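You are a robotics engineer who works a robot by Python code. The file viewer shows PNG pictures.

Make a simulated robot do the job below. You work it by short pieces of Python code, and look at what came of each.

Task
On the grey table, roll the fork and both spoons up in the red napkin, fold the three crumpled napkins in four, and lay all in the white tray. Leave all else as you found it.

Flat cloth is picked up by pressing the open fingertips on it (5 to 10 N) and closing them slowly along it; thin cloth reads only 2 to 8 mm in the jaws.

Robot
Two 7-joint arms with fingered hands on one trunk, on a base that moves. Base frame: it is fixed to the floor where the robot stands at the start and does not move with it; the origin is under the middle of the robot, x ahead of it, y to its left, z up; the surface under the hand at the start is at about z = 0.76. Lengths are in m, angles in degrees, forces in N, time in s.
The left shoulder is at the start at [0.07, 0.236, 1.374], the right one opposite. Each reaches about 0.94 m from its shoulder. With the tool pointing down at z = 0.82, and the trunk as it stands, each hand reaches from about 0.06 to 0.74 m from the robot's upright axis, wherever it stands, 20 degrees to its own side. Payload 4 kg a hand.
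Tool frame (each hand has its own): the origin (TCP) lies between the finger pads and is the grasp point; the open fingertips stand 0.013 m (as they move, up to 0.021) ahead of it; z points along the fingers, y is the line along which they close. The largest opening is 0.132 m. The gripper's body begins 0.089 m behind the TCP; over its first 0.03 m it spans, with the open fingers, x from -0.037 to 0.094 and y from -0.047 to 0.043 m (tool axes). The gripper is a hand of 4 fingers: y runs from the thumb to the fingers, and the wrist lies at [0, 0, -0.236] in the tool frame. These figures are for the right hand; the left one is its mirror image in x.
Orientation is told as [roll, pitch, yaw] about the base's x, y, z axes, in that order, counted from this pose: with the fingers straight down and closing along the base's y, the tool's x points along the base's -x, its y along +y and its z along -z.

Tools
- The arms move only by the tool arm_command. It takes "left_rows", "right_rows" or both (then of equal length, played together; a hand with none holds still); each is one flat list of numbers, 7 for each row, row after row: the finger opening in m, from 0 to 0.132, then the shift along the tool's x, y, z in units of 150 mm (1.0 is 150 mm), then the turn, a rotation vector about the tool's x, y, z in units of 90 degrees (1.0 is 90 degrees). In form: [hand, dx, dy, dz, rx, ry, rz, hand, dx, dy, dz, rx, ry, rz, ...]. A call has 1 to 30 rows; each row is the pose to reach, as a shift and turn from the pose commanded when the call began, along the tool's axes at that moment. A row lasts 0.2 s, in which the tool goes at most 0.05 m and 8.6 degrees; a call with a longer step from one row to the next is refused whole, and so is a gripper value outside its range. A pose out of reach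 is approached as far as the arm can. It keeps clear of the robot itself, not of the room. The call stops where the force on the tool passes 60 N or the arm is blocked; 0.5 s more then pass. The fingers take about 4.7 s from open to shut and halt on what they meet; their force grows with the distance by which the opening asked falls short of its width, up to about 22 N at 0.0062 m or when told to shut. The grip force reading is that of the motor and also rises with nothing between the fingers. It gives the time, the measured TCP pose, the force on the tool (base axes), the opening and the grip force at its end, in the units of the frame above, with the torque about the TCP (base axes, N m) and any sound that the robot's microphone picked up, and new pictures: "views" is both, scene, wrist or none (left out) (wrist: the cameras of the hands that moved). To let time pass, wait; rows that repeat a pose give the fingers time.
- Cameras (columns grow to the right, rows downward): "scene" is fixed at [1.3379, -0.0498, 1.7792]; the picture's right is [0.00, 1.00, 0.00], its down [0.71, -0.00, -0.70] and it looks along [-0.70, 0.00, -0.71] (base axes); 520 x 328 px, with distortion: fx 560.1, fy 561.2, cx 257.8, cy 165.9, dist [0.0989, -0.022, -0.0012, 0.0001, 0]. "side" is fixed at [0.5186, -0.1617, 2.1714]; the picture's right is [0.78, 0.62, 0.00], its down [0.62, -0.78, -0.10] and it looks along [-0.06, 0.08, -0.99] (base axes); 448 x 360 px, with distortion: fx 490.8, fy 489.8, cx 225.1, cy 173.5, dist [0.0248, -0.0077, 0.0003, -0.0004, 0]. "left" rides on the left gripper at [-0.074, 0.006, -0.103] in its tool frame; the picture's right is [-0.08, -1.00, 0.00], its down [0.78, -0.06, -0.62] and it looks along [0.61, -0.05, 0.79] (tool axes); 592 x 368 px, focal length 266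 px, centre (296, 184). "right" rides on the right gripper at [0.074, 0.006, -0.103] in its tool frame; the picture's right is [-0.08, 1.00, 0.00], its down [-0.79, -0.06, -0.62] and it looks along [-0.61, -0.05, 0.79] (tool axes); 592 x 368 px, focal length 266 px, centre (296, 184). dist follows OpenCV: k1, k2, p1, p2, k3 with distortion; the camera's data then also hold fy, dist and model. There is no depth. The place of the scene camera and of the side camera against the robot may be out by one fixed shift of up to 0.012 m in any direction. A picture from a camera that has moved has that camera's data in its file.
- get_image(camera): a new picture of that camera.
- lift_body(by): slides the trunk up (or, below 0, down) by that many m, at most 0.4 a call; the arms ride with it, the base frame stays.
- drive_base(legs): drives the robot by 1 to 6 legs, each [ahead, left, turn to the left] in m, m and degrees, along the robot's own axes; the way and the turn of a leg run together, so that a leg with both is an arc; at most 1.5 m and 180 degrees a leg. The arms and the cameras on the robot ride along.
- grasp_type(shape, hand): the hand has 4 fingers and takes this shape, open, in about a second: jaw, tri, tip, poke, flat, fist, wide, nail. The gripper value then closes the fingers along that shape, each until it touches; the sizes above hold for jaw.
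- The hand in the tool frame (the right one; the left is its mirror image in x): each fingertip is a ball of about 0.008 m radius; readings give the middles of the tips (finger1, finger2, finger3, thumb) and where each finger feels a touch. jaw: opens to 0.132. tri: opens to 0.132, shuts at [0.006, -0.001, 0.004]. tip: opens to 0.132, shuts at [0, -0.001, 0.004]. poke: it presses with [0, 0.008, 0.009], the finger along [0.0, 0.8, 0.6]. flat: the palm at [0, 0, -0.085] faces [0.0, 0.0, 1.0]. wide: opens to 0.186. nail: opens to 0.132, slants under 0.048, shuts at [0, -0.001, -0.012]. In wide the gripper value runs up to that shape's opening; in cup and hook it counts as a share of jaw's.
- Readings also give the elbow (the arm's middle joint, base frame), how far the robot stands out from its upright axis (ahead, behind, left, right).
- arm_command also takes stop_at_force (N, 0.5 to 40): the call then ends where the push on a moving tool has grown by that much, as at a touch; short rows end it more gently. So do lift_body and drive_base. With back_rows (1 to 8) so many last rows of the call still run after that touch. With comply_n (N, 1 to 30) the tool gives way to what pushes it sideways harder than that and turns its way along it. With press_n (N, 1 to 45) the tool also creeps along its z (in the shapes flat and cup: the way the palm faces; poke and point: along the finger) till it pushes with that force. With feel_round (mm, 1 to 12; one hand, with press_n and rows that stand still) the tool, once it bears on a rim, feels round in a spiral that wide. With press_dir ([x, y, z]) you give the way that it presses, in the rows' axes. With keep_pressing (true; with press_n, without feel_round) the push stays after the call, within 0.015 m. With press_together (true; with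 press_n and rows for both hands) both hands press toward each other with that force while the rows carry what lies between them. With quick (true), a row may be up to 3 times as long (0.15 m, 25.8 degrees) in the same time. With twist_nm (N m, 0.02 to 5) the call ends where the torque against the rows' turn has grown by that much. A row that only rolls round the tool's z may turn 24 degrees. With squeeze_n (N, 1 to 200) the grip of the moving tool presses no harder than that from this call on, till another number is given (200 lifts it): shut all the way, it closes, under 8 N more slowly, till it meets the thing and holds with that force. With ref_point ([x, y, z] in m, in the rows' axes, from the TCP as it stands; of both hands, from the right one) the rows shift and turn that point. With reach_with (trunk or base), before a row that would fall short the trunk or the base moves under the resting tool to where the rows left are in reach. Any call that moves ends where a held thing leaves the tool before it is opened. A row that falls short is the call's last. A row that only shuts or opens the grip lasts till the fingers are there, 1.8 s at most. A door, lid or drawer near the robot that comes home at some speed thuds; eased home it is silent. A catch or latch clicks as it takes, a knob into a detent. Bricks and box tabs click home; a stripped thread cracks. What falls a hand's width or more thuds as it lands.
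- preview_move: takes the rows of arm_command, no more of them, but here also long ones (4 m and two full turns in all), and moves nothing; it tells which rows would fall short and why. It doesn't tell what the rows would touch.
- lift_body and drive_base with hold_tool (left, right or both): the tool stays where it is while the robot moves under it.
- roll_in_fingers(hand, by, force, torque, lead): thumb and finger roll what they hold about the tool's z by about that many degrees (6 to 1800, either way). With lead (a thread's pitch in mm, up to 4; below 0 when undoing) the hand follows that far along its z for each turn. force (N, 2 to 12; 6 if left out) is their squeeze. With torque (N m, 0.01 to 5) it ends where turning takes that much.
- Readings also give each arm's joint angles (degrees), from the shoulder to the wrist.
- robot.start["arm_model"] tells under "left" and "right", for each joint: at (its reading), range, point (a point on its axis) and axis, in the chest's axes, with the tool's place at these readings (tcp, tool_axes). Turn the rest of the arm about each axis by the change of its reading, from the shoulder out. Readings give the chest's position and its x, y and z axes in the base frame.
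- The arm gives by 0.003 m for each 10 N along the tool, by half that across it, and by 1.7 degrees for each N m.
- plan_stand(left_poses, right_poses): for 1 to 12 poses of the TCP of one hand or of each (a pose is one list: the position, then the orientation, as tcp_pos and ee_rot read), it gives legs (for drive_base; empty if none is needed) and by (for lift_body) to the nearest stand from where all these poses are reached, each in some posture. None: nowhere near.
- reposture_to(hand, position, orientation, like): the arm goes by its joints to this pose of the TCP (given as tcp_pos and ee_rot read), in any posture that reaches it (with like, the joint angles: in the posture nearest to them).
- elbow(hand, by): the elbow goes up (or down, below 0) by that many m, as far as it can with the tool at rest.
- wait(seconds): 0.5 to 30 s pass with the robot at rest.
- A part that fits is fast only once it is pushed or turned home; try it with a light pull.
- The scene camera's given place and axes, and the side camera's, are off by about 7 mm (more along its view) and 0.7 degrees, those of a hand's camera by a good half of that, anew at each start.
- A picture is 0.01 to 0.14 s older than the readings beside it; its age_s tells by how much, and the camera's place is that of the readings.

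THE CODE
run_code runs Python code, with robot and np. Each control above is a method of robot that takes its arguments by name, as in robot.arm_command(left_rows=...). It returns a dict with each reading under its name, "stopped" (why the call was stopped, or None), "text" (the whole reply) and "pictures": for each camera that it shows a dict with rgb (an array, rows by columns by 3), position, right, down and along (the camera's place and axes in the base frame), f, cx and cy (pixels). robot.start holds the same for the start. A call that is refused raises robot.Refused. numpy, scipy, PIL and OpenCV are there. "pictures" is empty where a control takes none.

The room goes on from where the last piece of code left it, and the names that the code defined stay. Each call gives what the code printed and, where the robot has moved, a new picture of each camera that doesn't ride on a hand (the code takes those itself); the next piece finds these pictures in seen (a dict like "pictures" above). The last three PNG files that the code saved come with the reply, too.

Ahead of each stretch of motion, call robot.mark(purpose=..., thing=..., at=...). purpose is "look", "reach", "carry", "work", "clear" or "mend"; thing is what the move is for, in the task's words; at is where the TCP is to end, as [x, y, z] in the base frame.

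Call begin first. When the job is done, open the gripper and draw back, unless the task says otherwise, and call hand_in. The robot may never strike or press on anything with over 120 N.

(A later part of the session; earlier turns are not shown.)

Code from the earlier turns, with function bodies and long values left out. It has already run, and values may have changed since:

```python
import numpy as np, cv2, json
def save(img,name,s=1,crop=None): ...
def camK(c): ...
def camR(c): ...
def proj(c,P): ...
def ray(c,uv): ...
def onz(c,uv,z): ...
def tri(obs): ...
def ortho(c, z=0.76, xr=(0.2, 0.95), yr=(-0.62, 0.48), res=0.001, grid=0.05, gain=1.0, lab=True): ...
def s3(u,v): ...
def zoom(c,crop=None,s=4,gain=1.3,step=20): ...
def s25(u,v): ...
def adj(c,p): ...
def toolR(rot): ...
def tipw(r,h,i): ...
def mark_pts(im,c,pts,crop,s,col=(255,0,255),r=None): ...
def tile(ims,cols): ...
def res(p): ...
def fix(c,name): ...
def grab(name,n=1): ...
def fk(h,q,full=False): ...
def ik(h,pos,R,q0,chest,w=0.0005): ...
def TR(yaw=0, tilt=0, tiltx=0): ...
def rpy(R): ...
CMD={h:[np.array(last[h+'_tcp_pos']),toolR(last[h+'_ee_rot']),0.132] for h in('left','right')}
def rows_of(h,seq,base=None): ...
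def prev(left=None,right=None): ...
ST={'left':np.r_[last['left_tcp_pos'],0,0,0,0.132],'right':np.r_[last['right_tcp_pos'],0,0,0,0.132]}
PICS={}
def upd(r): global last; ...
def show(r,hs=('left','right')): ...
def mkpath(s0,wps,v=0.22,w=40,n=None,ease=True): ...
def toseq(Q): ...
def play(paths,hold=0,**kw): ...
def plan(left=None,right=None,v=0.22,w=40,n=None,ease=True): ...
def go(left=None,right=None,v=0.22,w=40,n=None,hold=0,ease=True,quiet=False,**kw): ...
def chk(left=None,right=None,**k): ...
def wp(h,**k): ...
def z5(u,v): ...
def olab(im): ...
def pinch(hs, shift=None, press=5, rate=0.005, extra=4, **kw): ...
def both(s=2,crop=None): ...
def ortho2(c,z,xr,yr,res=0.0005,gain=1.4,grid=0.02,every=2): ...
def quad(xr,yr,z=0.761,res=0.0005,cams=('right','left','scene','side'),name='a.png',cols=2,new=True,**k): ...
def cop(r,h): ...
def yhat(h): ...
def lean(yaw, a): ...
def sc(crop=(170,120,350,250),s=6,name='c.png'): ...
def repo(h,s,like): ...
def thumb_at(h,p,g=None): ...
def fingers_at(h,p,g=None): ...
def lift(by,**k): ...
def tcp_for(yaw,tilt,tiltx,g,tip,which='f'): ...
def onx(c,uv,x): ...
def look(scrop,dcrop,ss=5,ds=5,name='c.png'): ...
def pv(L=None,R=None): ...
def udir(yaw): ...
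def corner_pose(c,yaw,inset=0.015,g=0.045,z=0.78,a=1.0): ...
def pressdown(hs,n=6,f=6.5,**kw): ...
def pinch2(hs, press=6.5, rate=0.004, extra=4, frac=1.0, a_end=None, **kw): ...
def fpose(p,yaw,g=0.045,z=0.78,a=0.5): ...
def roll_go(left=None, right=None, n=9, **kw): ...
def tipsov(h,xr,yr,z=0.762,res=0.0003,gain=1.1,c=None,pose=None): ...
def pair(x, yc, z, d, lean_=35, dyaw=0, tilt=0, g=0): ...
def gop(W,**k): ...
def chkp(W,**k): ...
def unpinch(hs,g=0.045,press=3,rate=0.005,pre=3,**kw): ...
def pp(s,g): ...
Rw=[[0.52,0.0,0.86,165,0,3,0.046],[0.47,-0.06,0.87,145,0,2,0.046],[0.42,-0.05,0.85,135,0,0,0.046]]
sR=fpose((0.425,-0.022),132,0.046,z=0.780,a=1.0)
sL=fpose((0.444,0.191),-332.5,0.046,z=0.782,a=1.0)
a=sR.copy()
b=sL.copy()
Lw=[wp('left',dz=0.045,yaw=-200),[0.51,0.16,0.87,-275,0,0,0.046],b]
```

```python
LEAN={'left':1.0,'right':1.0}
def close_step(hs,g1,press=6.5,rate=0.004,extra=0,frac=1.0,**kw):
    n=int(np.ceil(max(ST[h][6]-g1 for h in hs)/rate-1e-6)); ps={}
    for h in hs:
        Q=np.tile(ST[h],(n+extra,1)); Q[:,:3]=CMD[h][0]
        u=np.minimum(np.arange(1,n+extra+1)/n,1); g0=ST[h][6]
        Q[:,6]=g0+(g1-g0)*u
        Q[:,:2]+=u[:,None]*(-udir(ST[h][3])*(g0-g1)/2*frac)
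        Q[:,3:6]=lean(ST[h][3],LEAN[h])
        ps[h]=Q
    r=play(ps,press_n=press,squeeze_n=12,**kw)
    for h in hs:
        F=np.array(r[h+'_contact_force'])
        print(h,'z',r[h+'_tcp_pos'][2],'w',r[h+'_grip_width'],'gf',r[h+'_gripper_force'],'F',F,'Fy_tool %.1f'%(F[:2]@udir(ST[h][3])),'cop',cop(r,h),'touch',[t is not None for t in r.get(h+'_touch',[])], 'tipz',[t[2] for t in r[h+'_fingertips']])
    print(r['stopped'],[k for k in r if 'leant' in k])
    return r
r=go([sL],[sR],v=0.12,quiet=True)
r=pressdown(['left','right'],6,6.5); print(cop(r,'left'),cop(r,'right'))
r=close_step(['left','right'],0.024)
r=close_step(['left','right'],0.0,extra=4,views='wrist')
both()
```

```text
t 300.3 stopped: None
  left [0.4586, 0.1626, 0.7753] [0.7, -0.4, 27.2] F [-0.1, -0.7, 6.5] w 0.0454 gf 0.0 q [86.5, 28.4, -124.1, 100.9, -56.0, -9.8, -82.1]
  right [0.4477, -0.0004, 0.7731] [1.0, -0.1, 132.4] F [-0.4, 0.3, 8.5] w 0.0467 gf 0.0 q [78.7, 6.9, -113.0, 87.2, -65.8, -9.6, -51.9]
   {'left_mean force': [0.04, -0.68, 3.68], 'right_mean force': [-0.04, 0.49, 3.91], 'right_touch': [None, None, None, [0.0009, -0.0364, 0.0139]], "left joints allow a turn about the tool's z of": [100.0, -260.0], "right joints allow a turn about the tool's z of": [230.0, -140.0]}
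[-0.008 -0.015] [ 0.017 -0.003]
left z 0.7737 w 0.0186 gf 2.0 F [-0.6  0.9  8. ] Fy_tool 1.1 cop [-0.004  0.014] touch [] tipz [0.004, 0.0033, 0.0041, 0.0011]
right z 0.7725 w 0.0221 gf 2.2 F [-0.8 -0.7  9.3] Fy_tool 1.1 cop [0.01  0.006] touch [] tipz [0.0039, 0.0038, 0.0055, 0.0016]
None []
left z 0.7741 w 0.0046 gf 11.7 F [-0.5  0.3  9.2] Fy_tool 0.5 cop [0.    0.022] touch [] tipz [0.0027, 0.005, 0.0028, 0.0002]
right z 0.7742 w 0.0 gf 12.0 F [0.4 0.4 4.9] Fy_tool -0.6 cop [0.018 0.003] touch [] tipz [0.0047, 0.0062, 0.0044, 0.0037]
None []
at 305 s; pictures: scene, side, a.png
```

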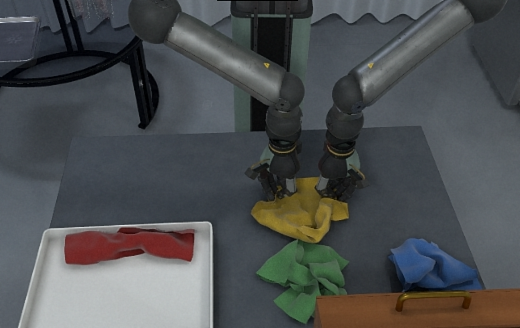

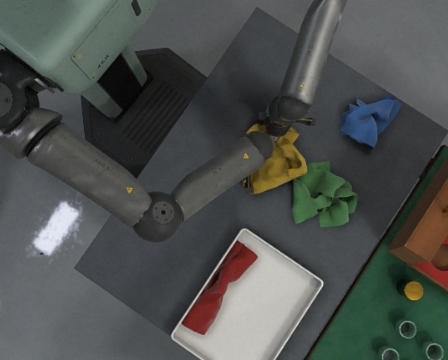

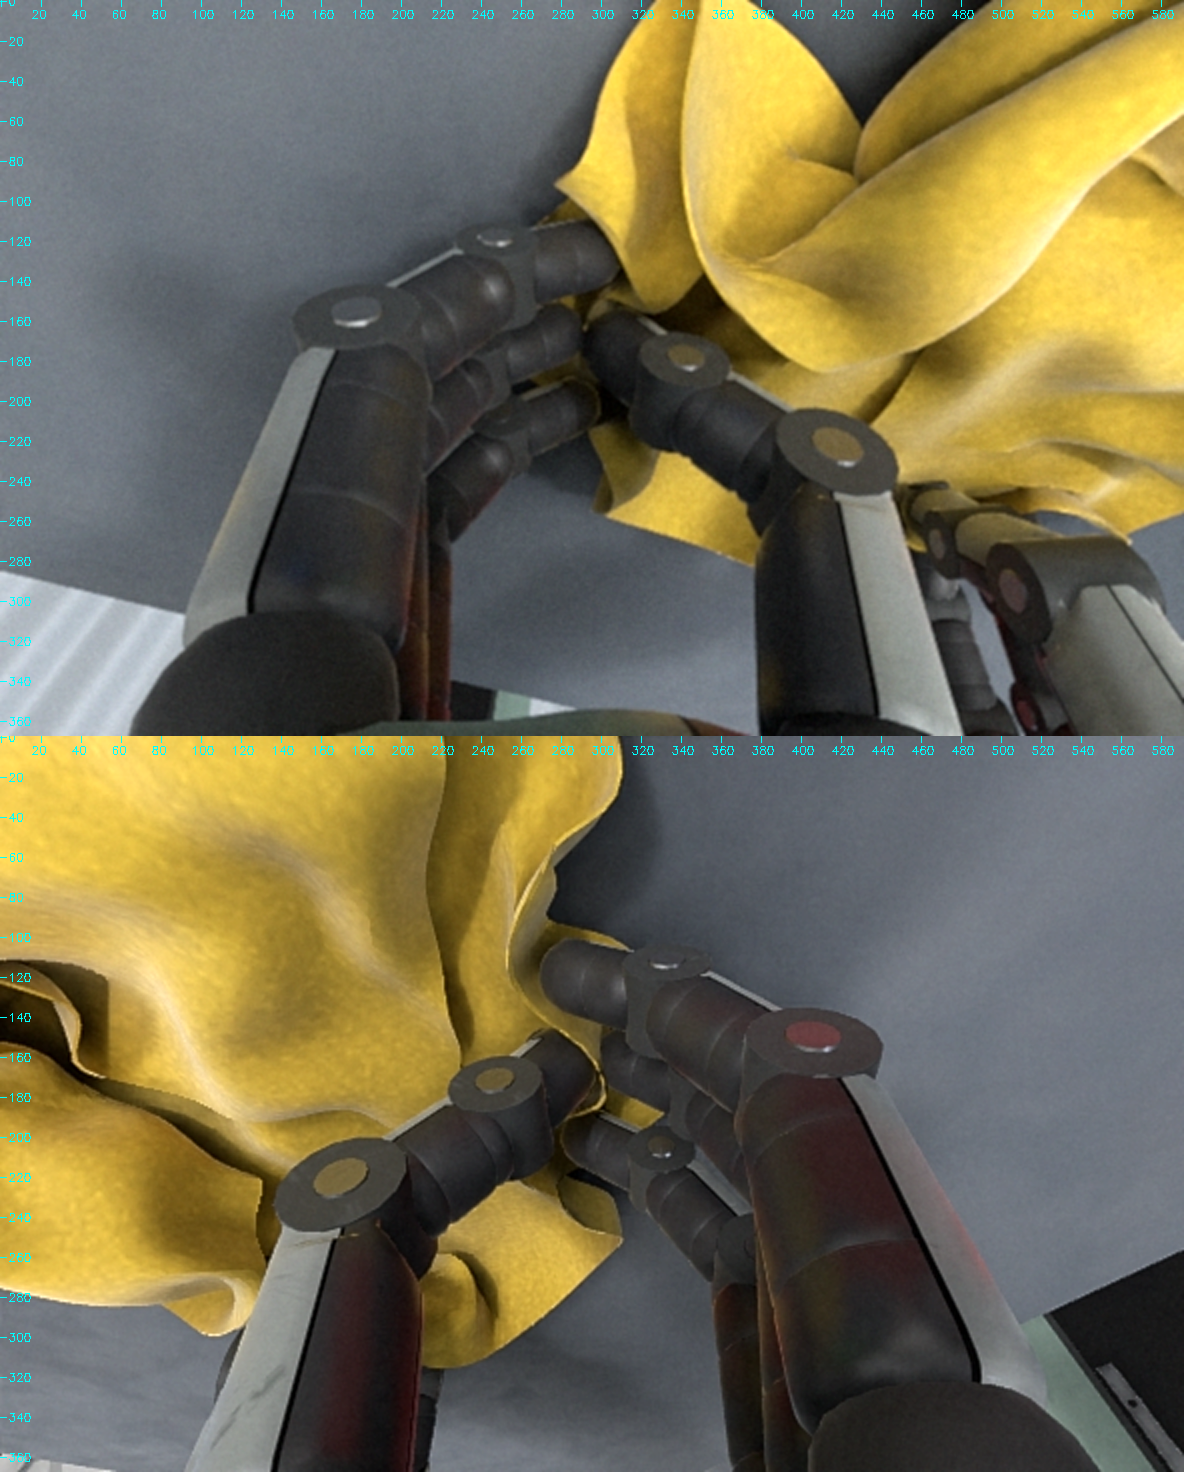

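```python
robot.mark(purpose='work',thing='yellow napkin',at=[0.46,0.08,0.84])
Lw=[wp('left',dz=0.015),wp('left',z=0.84,dy=0.015,dx=-0.01,yaw=-320,tilt=0,tiltx=-8)]
Rw=[wp('right',dz=0.015),wp('right',z=0.84,dy=-0.012,dx=-0.01,yaw=125,tilt=0,tiltx=8)]
r=go(Lw,Rw,v=0.1,views='wrist')
both()
```

```text
t 306.4 stopped: None
  left [0.4592, 0.1577, 0.8366] [-6.7, 5.3, 39.9] F [0.1, -0.8, 0.2] w 0.0014 gf 11.6 q [90.2, 39.6, -117.6, 109.7, -55.8, -6.0, -72.8]
  right [0.4552, 0.0024, 0.8381] [-4.4, -6.4, 125.4] F [-0.1, 0.2, -0.1] w 0.0 gf 12.0 q [82.2, 16.5, -105.7, 98.6, -65.6, -8.8, -44.9]
   {"left joints allow a turn about the tool's z of": [110.0, -250.0], "right joints allow a turn about the tool's z of": [220.0, -150.0]}
at 307 s; pictures: scene, side, a.png
```

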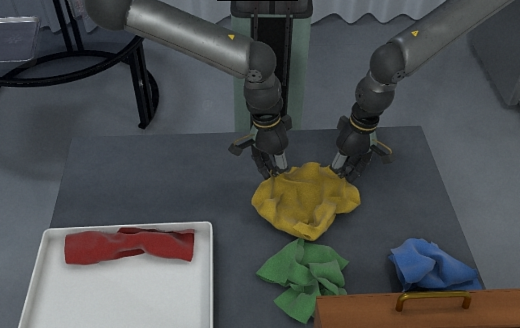

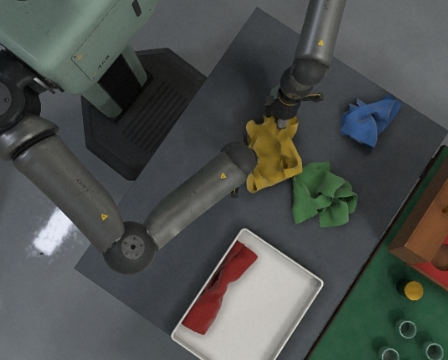

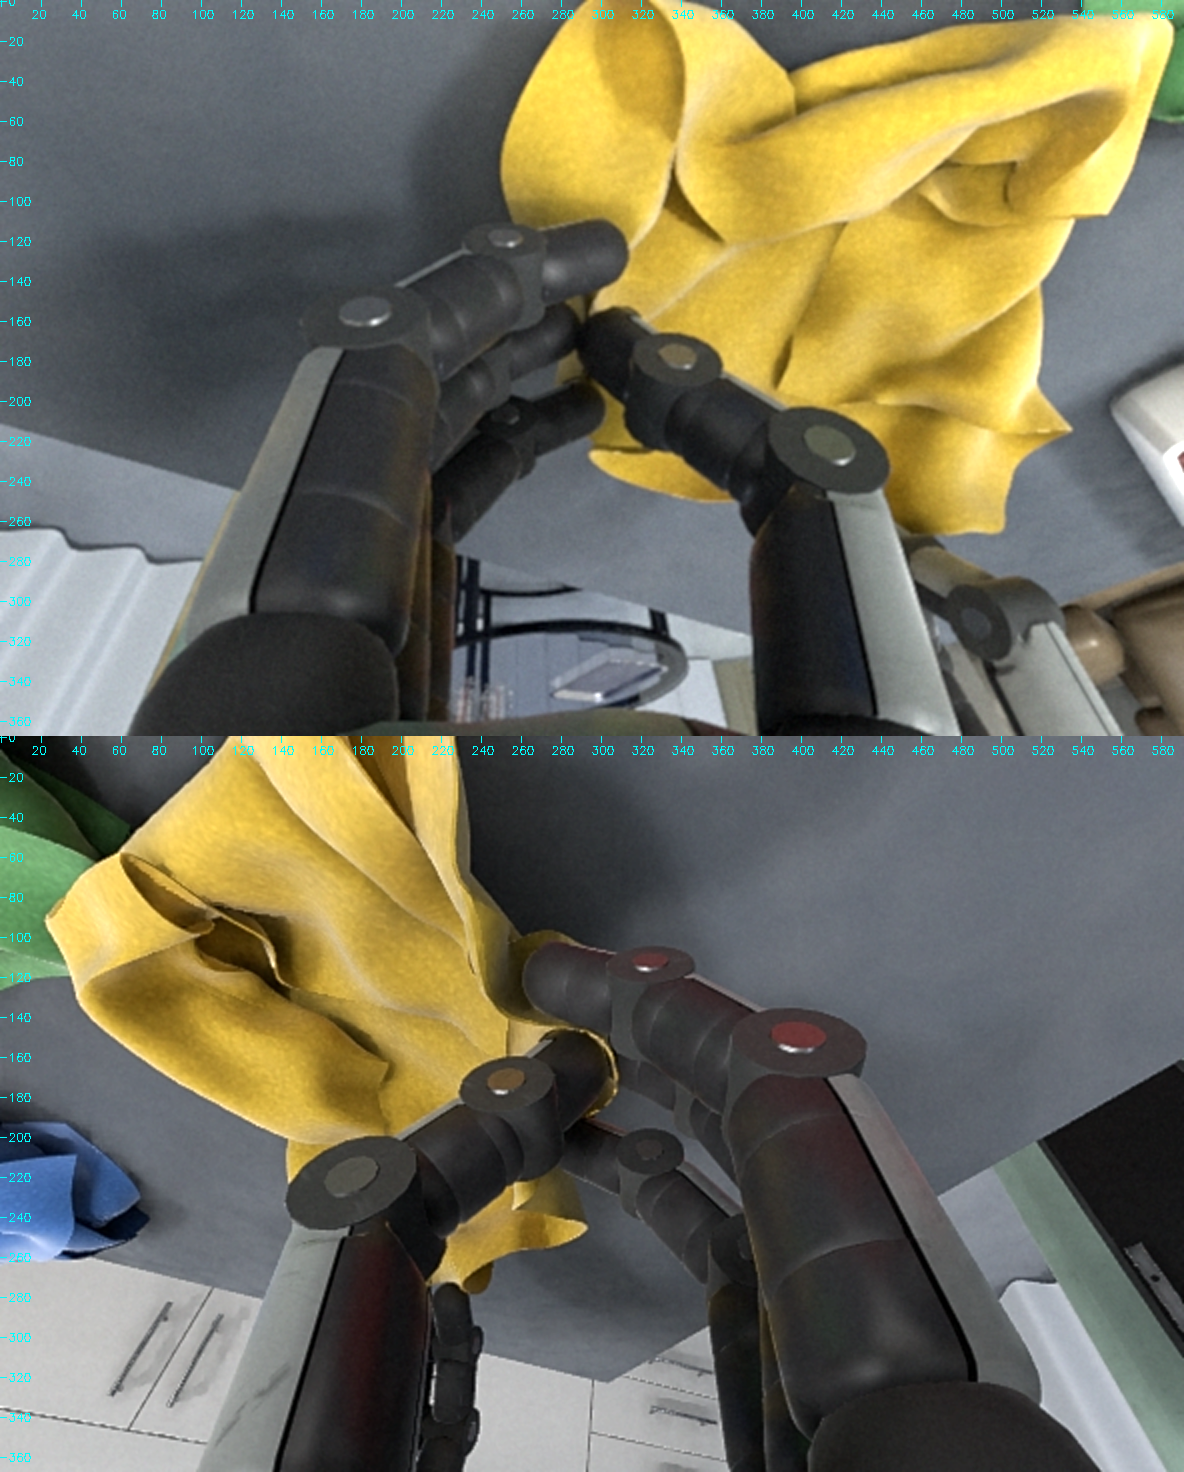

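```python
W=[pair(0.47,0.08,0.94,0.165,22,18),pair(0.52,0.08,1.055,0.172,35,0)]
robot.mark(purpose='work',thing='yellow napkin',at=[0.52,0.08,1.055])
r=gop(W,v=0.18,views='wrist')
sc((200,30,400,240),5)
```

```text
t 309.3 stopped: stopped in row 10 (left hand): the held thing left the tool; the commanded pose is now the measured one
  left [0.5194, 0.1655, 1.0556] [0.0, 35.1, 89.8] F [-0.1, -0.9, 0.1] w 0.0 gf 12.1 q [101.5, 58.2, -99.7, 107.4, -59.2, 27.2, -32.9]
  right [0.5193, -0.006, 1.055] [-0.2, -35.0, 90.0] F [0.2, 1.0, 0.6] w 0.0 gf 12.5 q [89.0, 38.5, -83.3, 106.1, -62.8, 13.0, -18.3]
   {"left joints allow a turn about the tool's z of": [140.0, -210.0], "right joints allow a turn about the tool's z of": [190.0, -160.0], 'stopped in row 10 (left hand)': 'the held thing left the tool; the commanded pose is now the measured one'}
at 310 s; pictures: scene, side, c.png
```

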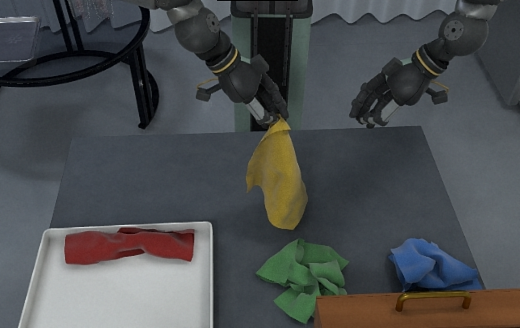

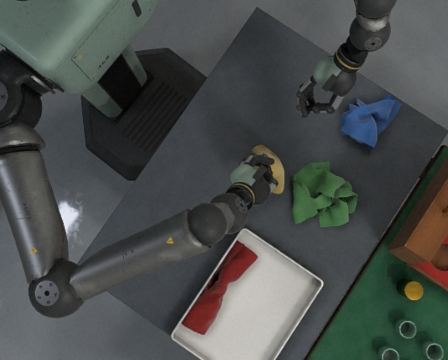

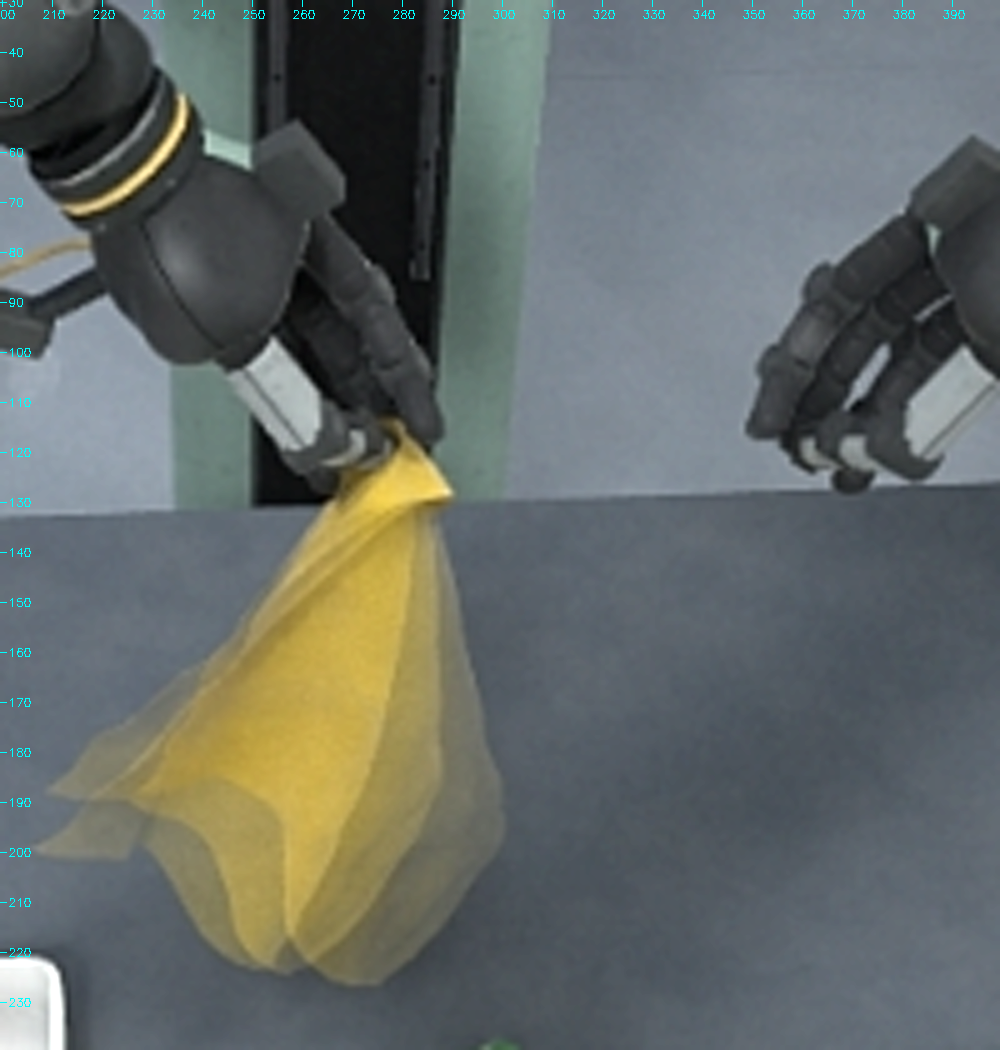

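```python
r=upd(robot.wait(seconds=1.5))
PICS['left']=grab('left',1); PICS['right']=grab('right',1)
both()
look((220,100,330,240),(230,130,310,210),7,7)
```

```text
at 315 s; pictures: scene, side, a.png, c.png
```

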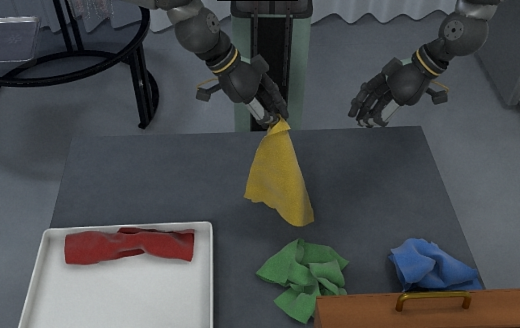

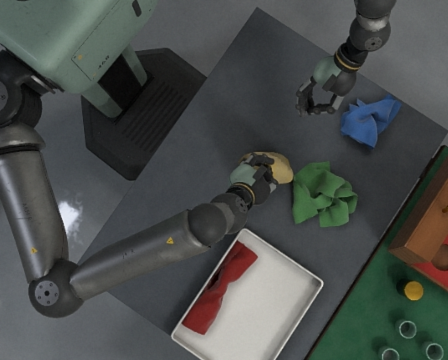

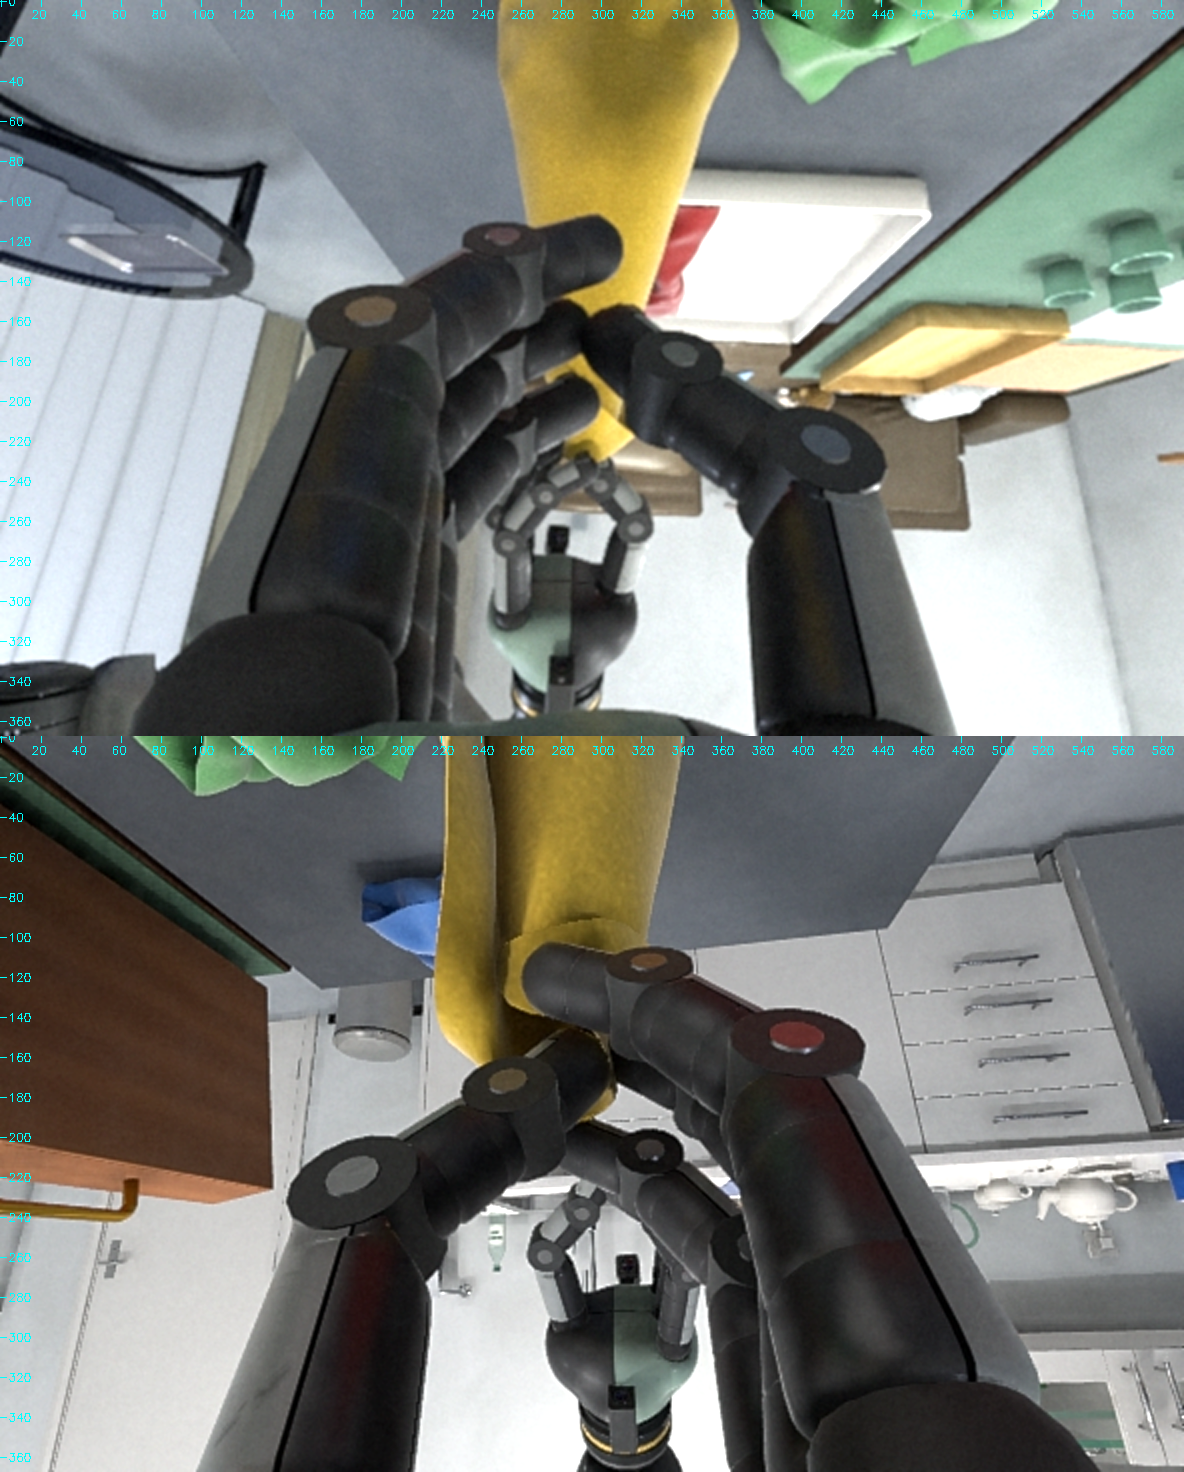

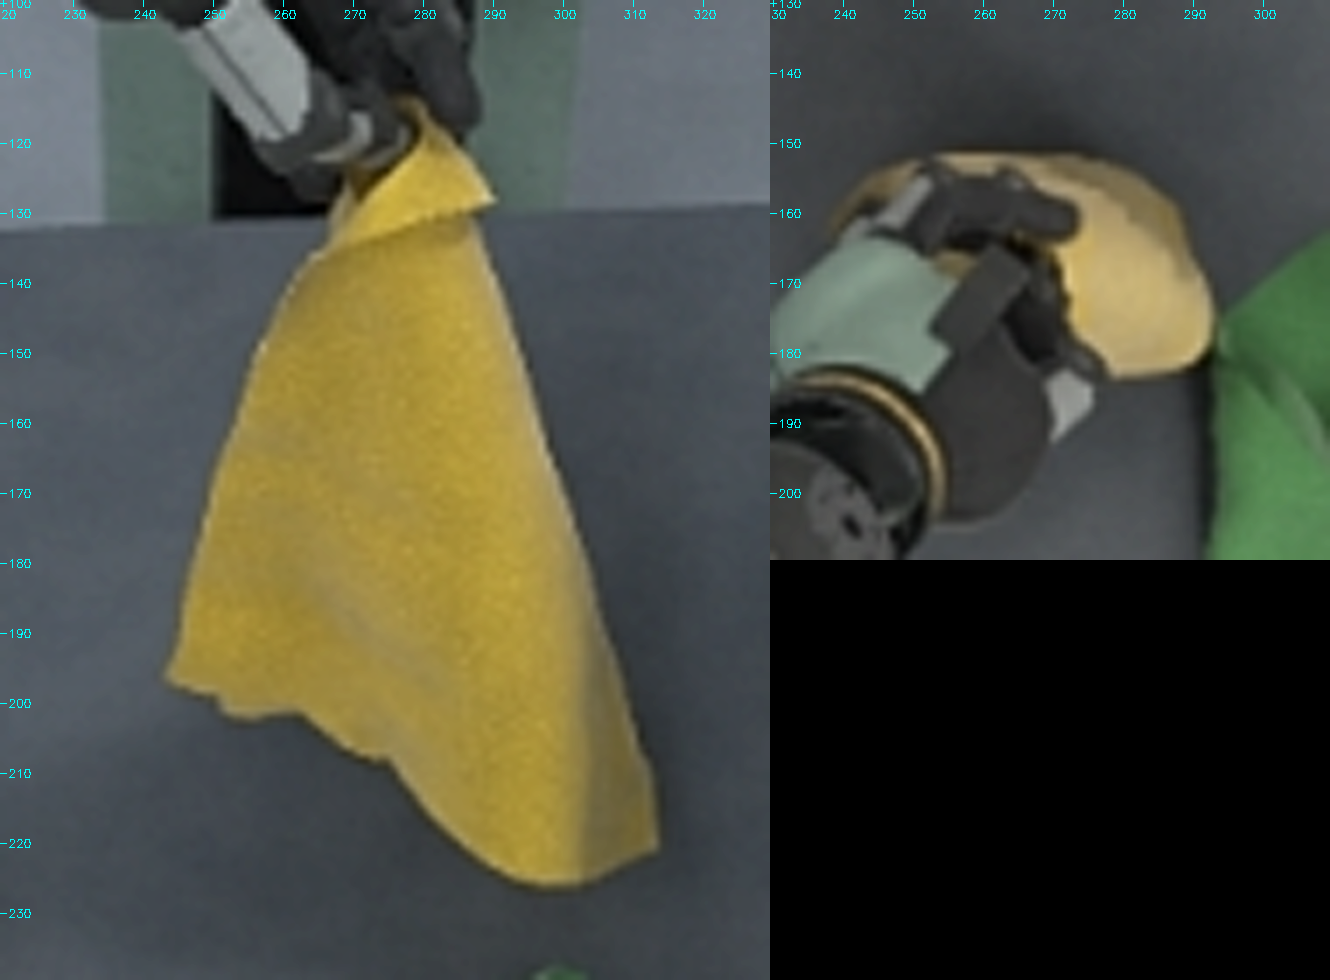

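```python
ST['left'][:3]=CMD['left'][0]; ST['right'][:3]=CMD['right'][0]
Rw=[[0.49,-0.005,1.09,130,0,22,0],[0.47,0.0,1.11,200,0,12,0]]
Lw=[[0.48,0.22,0.93,-270,0,-55,0.06]]
chk(Lw,Rw)
for yw in (230,260): chk(Lw,Rw+[[0.47,0.0,1.11,yw,0,12,0]])
for yw in (0,-45,-80): chk(Lw,[[0.49,-0.005,1.09,45,0,22,0],[0.47,0.0,1.11,yw,0,12,0]])
```

```text
17 rows: ['every row is in reach']
20 rows: ['every row is in reach']
24 rows: ['every row is in reach']
14 rows: ['every row is in reach']
20 rows: ['every row is in reach']
24 rows: ['every row is in reach']
at 315 s; pictures: scene, side
```

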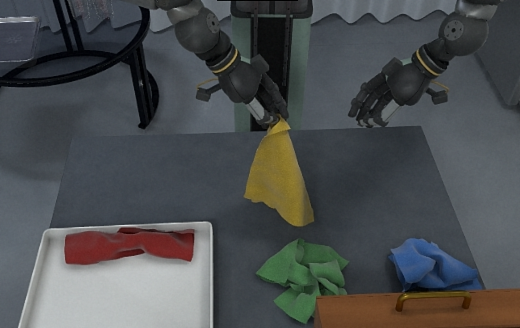

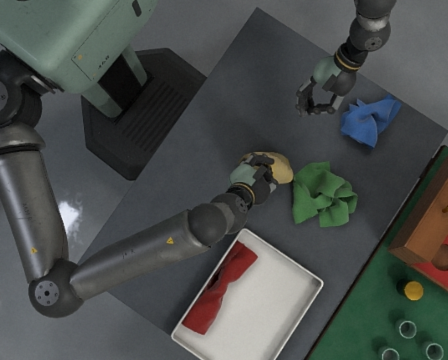

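```python
robot.mark(purpose='mend',thing='yellow napkin',at=[0.47,0.2,0.93])
Rw=[[0.49,-0.01,1.10,140,0,22,0],[0.46,-0.01,1.12,250,0,10,0]]
Lw=[[0.47,0.22,0.94,-270,0,-55,0.06]]
r=go(Lw,Rw,w=60,quick=True,hold=4,views='wrist')
save(zoom(PICS['left'],None,2),'a.png')
look((220,40,340,220),(200,100,300,200),5,7)
```

```text
t 318.7 stopped: None
  left [0.47, 0.2202, 0.9403] [0.2, 54.9, 90.0] F [-0.3, -1.3, 0.4] w 0.0598 gf 0.0 q [80.2, 71.6, -104.8, 102.7, -35.9, 38.4, -51.3]
  right [0.46, -0.0099, 1.1203] [-3.6, 9.0, -110.6] F [0.2, 0.8, 0.2] w 0.0 gf 11.9 q [120.9, 22.2, -102.2, 110.4, -68.9, 26.7, -157.3]
   {'left_mean force': [-0.25, -1.35, 0.26], 'right_mean force': [-0.01, 0.63, 0.2], "left joints allow a turn about the tool's z of": [130.0, -230.0], "right joints allow a turn about the tool's z of": [330.0, -20.0]}
at 320 s; pictures: scene, side, a.png, c.png
```

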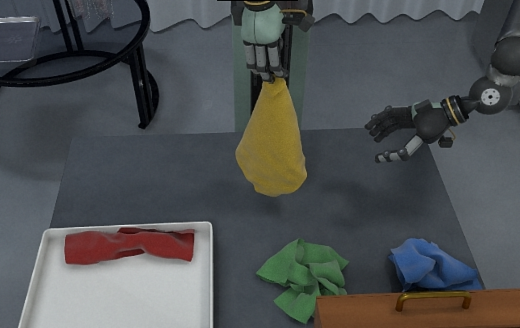

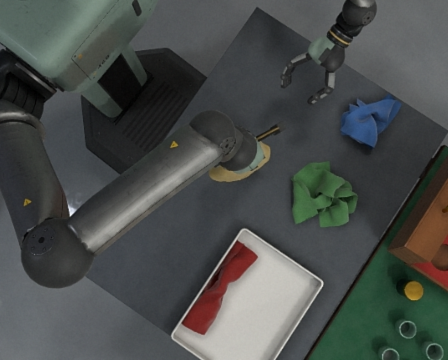

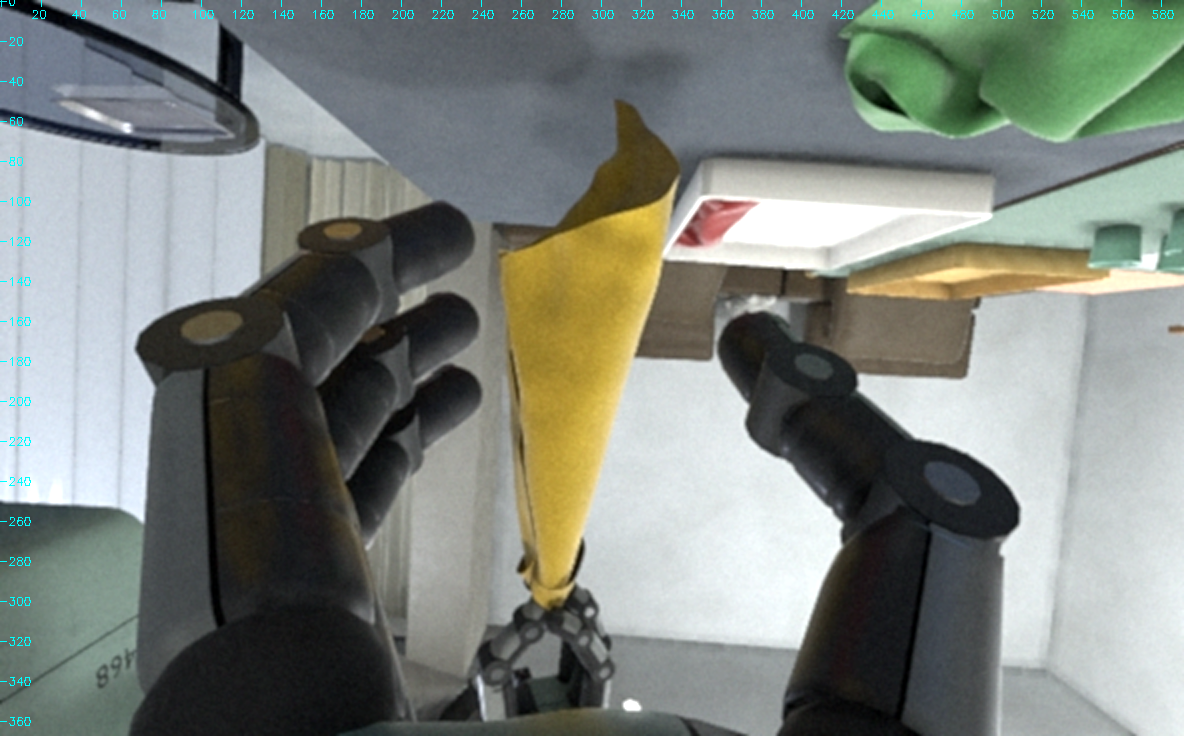

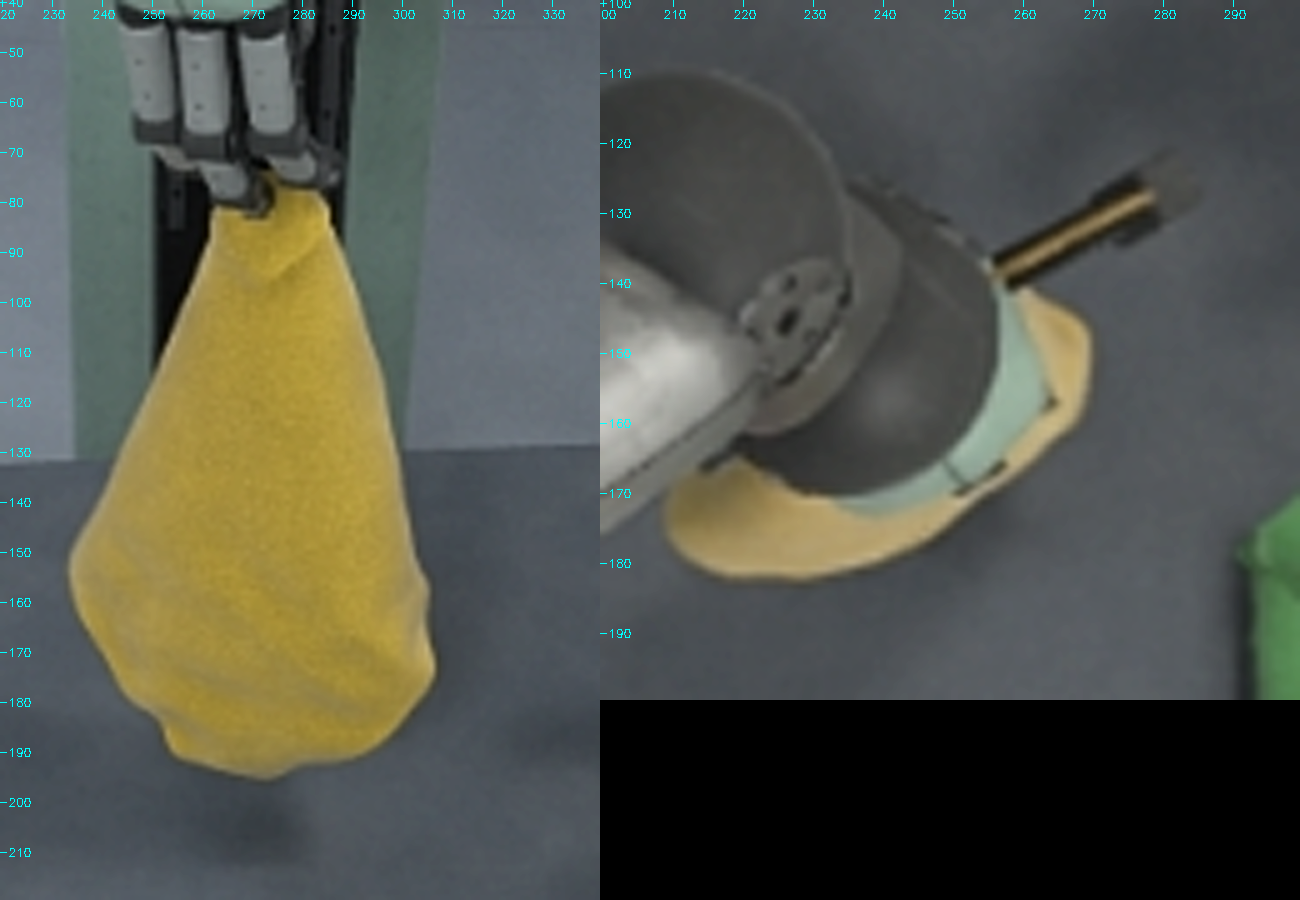

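```python
r=go(right=[[0.49,-0.01,1.12,170,0,10,0]],w=45,quick=True,hold=6,views='wrist')
PICS['left']=grab('left',1)
save(zoom(PICS['left'],None,2),'a.png')
look((220,60,340,220),(210,110,310,210),5,7)
```

```text
t 324.2 stopped: None
  right [0.4902, -0.0097, 1.1204] [-10.2, -1.5, 170.7] F [0.1, 0.4, 0.2] w 0.0 gf 12.2 q [119.6, 21.2, -103.0, 104.4, -69.7, 26.8, -83.3]
   {'left_mean force': [-0.25, -1.29, 0.27], 'right_mean force': [-0.02, 0.48, 0.19], "right joints allow a turn about the tool's z of": [260.0, -100.0]}
at 325 s; pictures: scene, side, a.png, c.png
```

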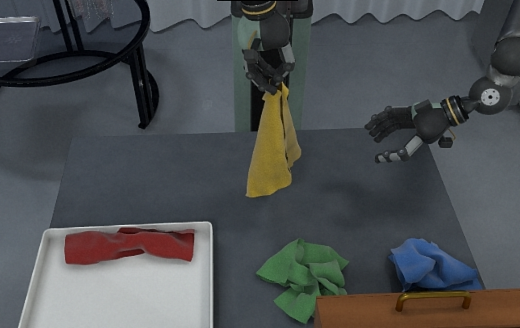

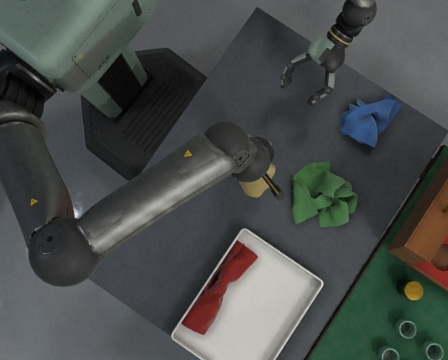

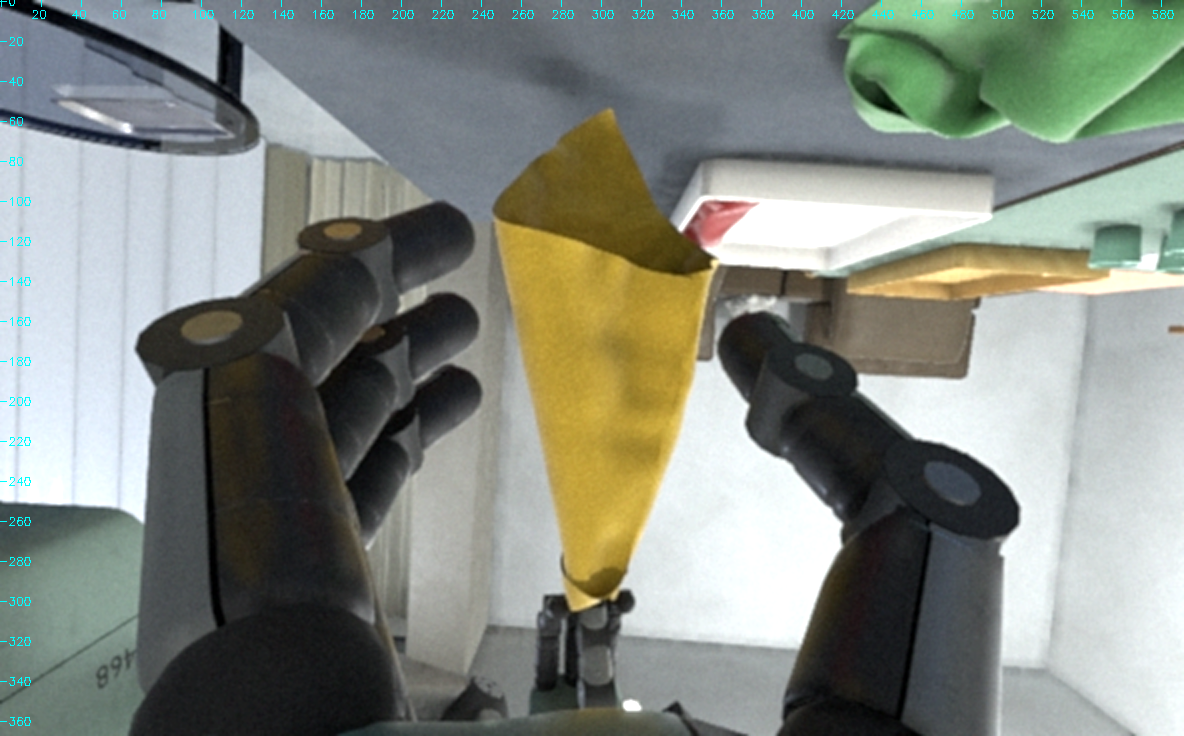

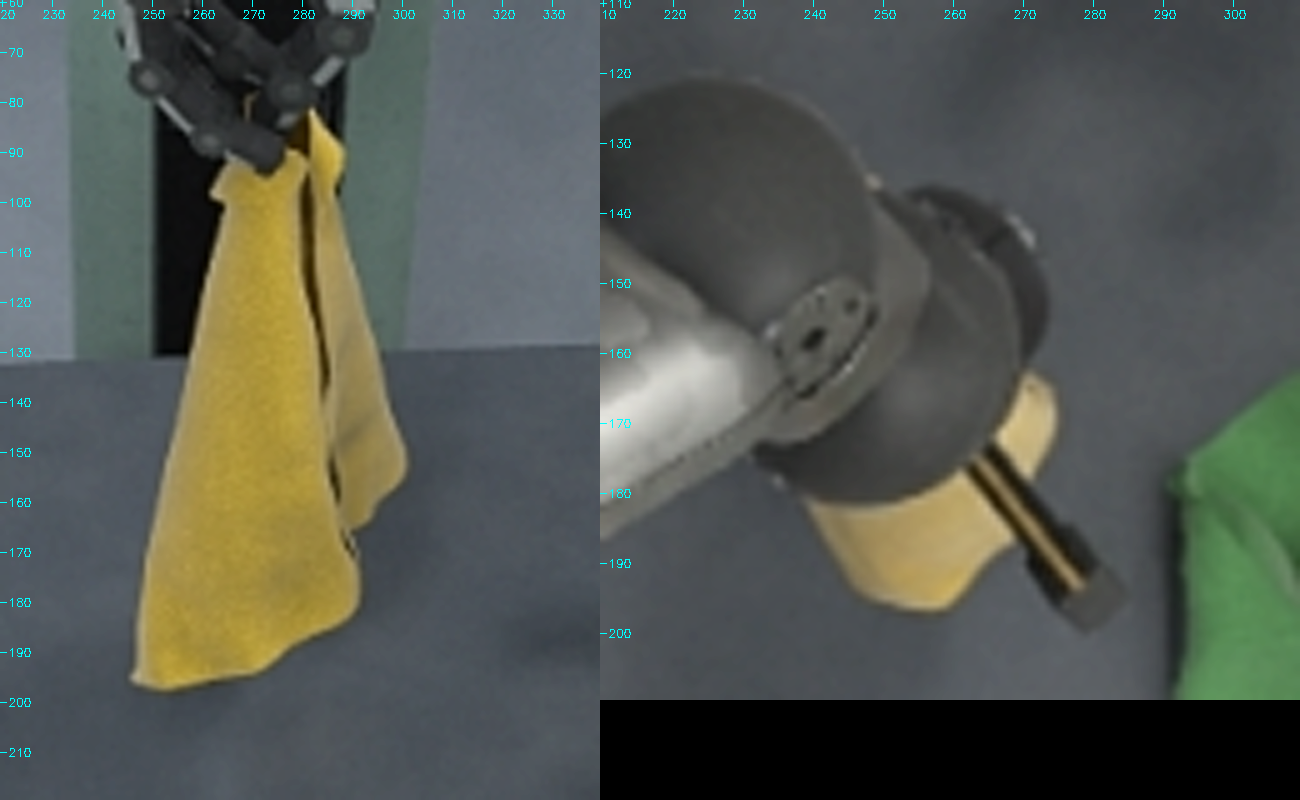

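```python
ims=[]
for i in range(3):
    c=grab('left',1); ims.append(zoom(c,(230,40,380,320),3,1.6,20))
PICS['left']=c
save(tile(ims,3),'a.png')
PICS['scene']=grab('scene',2)
save(zoom(PICS['scene'],(240,70,320,205),8,1.7,10),'b.png')
```

```text
at 325 s; pictures: a.png, b.png
```

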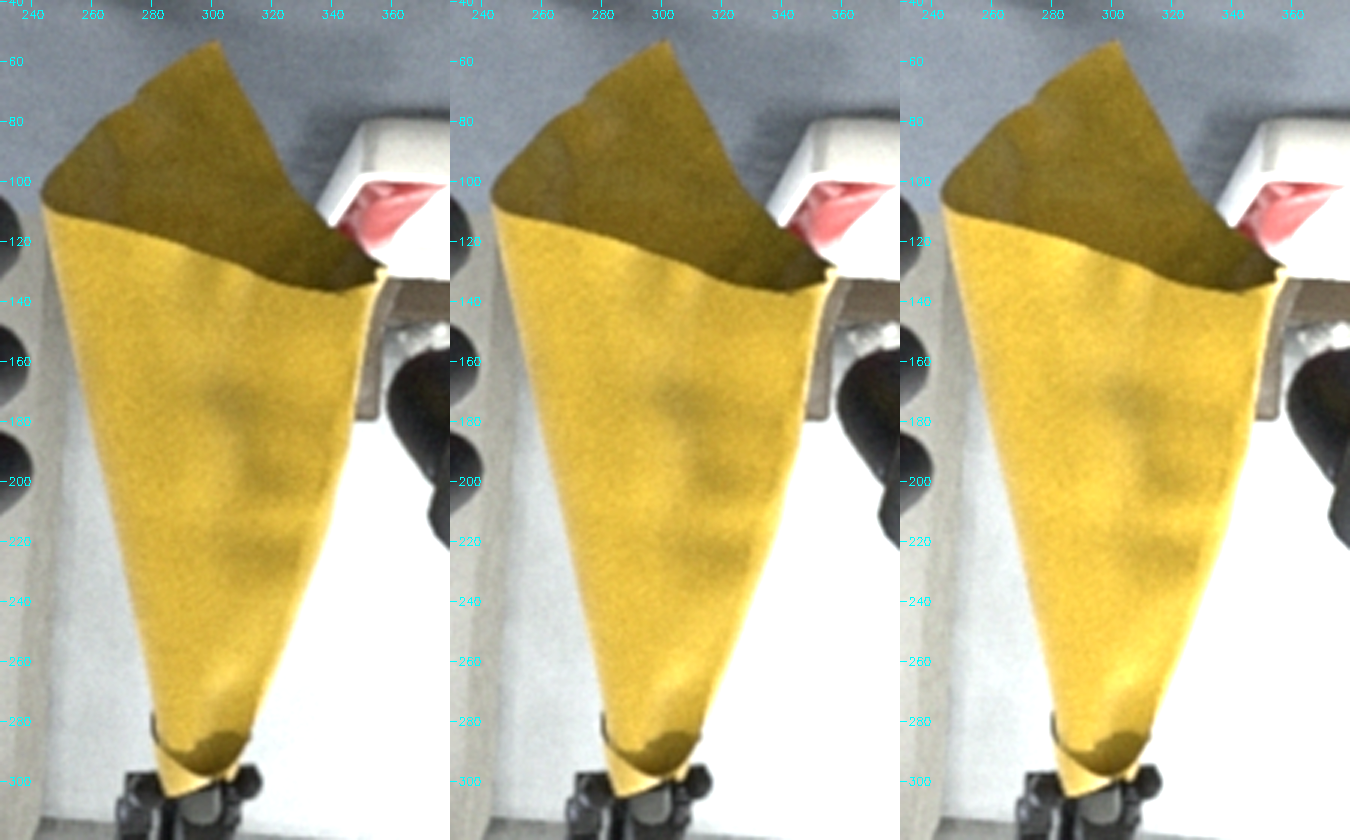

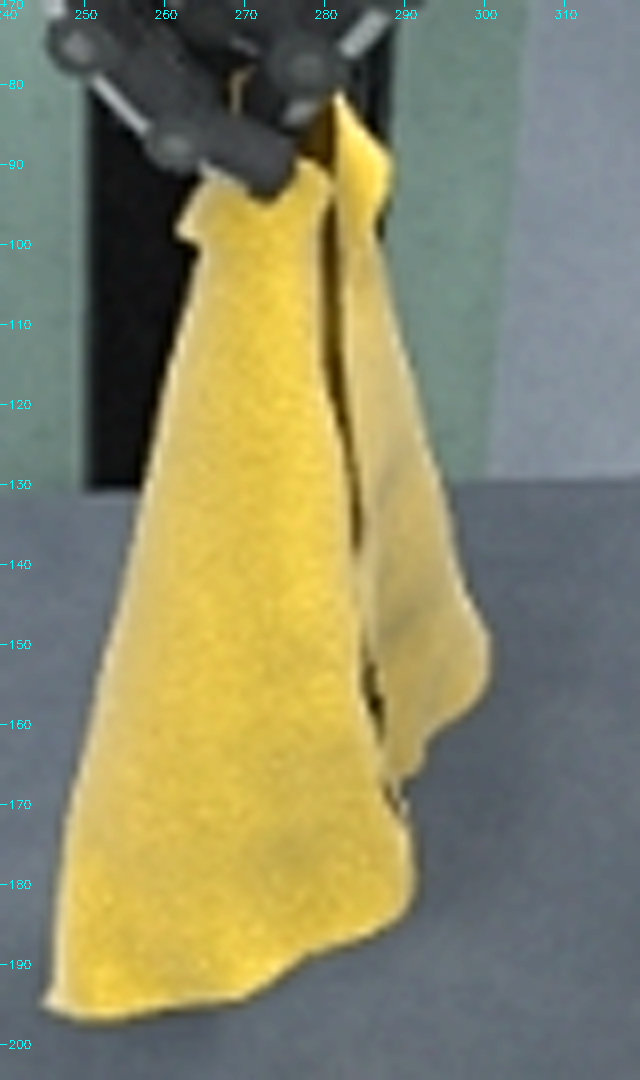

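```python
PICS['side']=grab('side',2)
for a,b in [((289,167),(355,133)),((291,178),(358,128)),((300,152),(243,105))]:
    print(tri([(PICS['scene'],a),(PICS['left'],b)]))
print(onx(PICS['scene'],[(245,195),(275,188)],0.55))
print(onz(PICS['side'],[(258,196),(274,170),(270,163),(248,135),(234,178)],0.88))
c=PICS['left']; d=ray(c,(302,53))[0]
for y in (0,-0.03,-0.06): print(c['position']+d*(y-c['position'][1])/d[1])
```

```text
(array([0.52978675, 0.03276336, 0.90333817]), [0.018958754036659736, 0.018958754036659614])
(array([0.53889036, 0.03512576, 0.89142579]), [0.01017772430285369, 0.01017772430285368])
(array([0.41878608, 0.05842805, 0.87030861]), [0.003978557277556423, 0.003978557277556412])
[[ 0.55       -0.06563912  0.86268707]
 [ 0.55       -0.00189887  0.8860935 ]]
[[ 0.54844087 -0.05444302  0.88      ]
 [ 0.53994129  0.02599339  0.88      ]
 [ 0.52031537  0.034329    0.88      ]
 [ 0.42867308  0.05811805  0.88      ]
 [ 0.46963543 -0.05552466  0.88      ]]
[0.4770134  0.         0.78925226]
[ 0.47808599 -0.03        0.77636507]
[ 0.47915857 -0.06        0.76347788]
at 325 s; pictures: none, as the robot has not moved
```

```python
robot.mark(purpose='mend',thing='yellow napkin',at=[0.42,0.0,0.87])
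Rw=[[0.445,0.035,1.115,203,5.5,8.4,0],[0.447,0.085,1.06,205,5.7,8.2,0],[0.452,0.135,0.99,205,5.7,8.2,0]]
Lw=[[0.48,0.29,0.94,-290,0,-30,0.046],[0.48,0.31,0.93,-325,0,-5,0.046]]
chk(Lw,Rw)
r=go(Lw,Rw,v=0.1,w=30,views='wrist')
save(zoom(PICS['left'],None,2),'a.png')
look((260,80,400,230),(220,70,330,200),5,6)
```

```text
12 rows: ['every row is in reach']
t 329.0 stopped: None
  left [0.4796, 0.3098, 0.93] [-4.4, 3.0, 35.1] F [-0.3, -1.0, 0.4] w 0.0461 gf 0.0 q [101.5, 59.3, -113.3, 110.2, -71.3, 4.1, -94.7]
  right [0.4525, 0.1352, 0.9894] [-9.7, -1.7, -155.0] F [-0.1, 0.6, 0.4] w 0.0 gf 12.3 q [107.6, -4.4, -109.7, 88.3, -60.2, 22.9, -108.7]
   {"left joints allow a turn about the tool's z of": [80.0, -270.0], "right joints allow a turn about the tool's z of": [290.0, -80.0]}
at 330 s; pictures: scene, side, a.png, c.png
```

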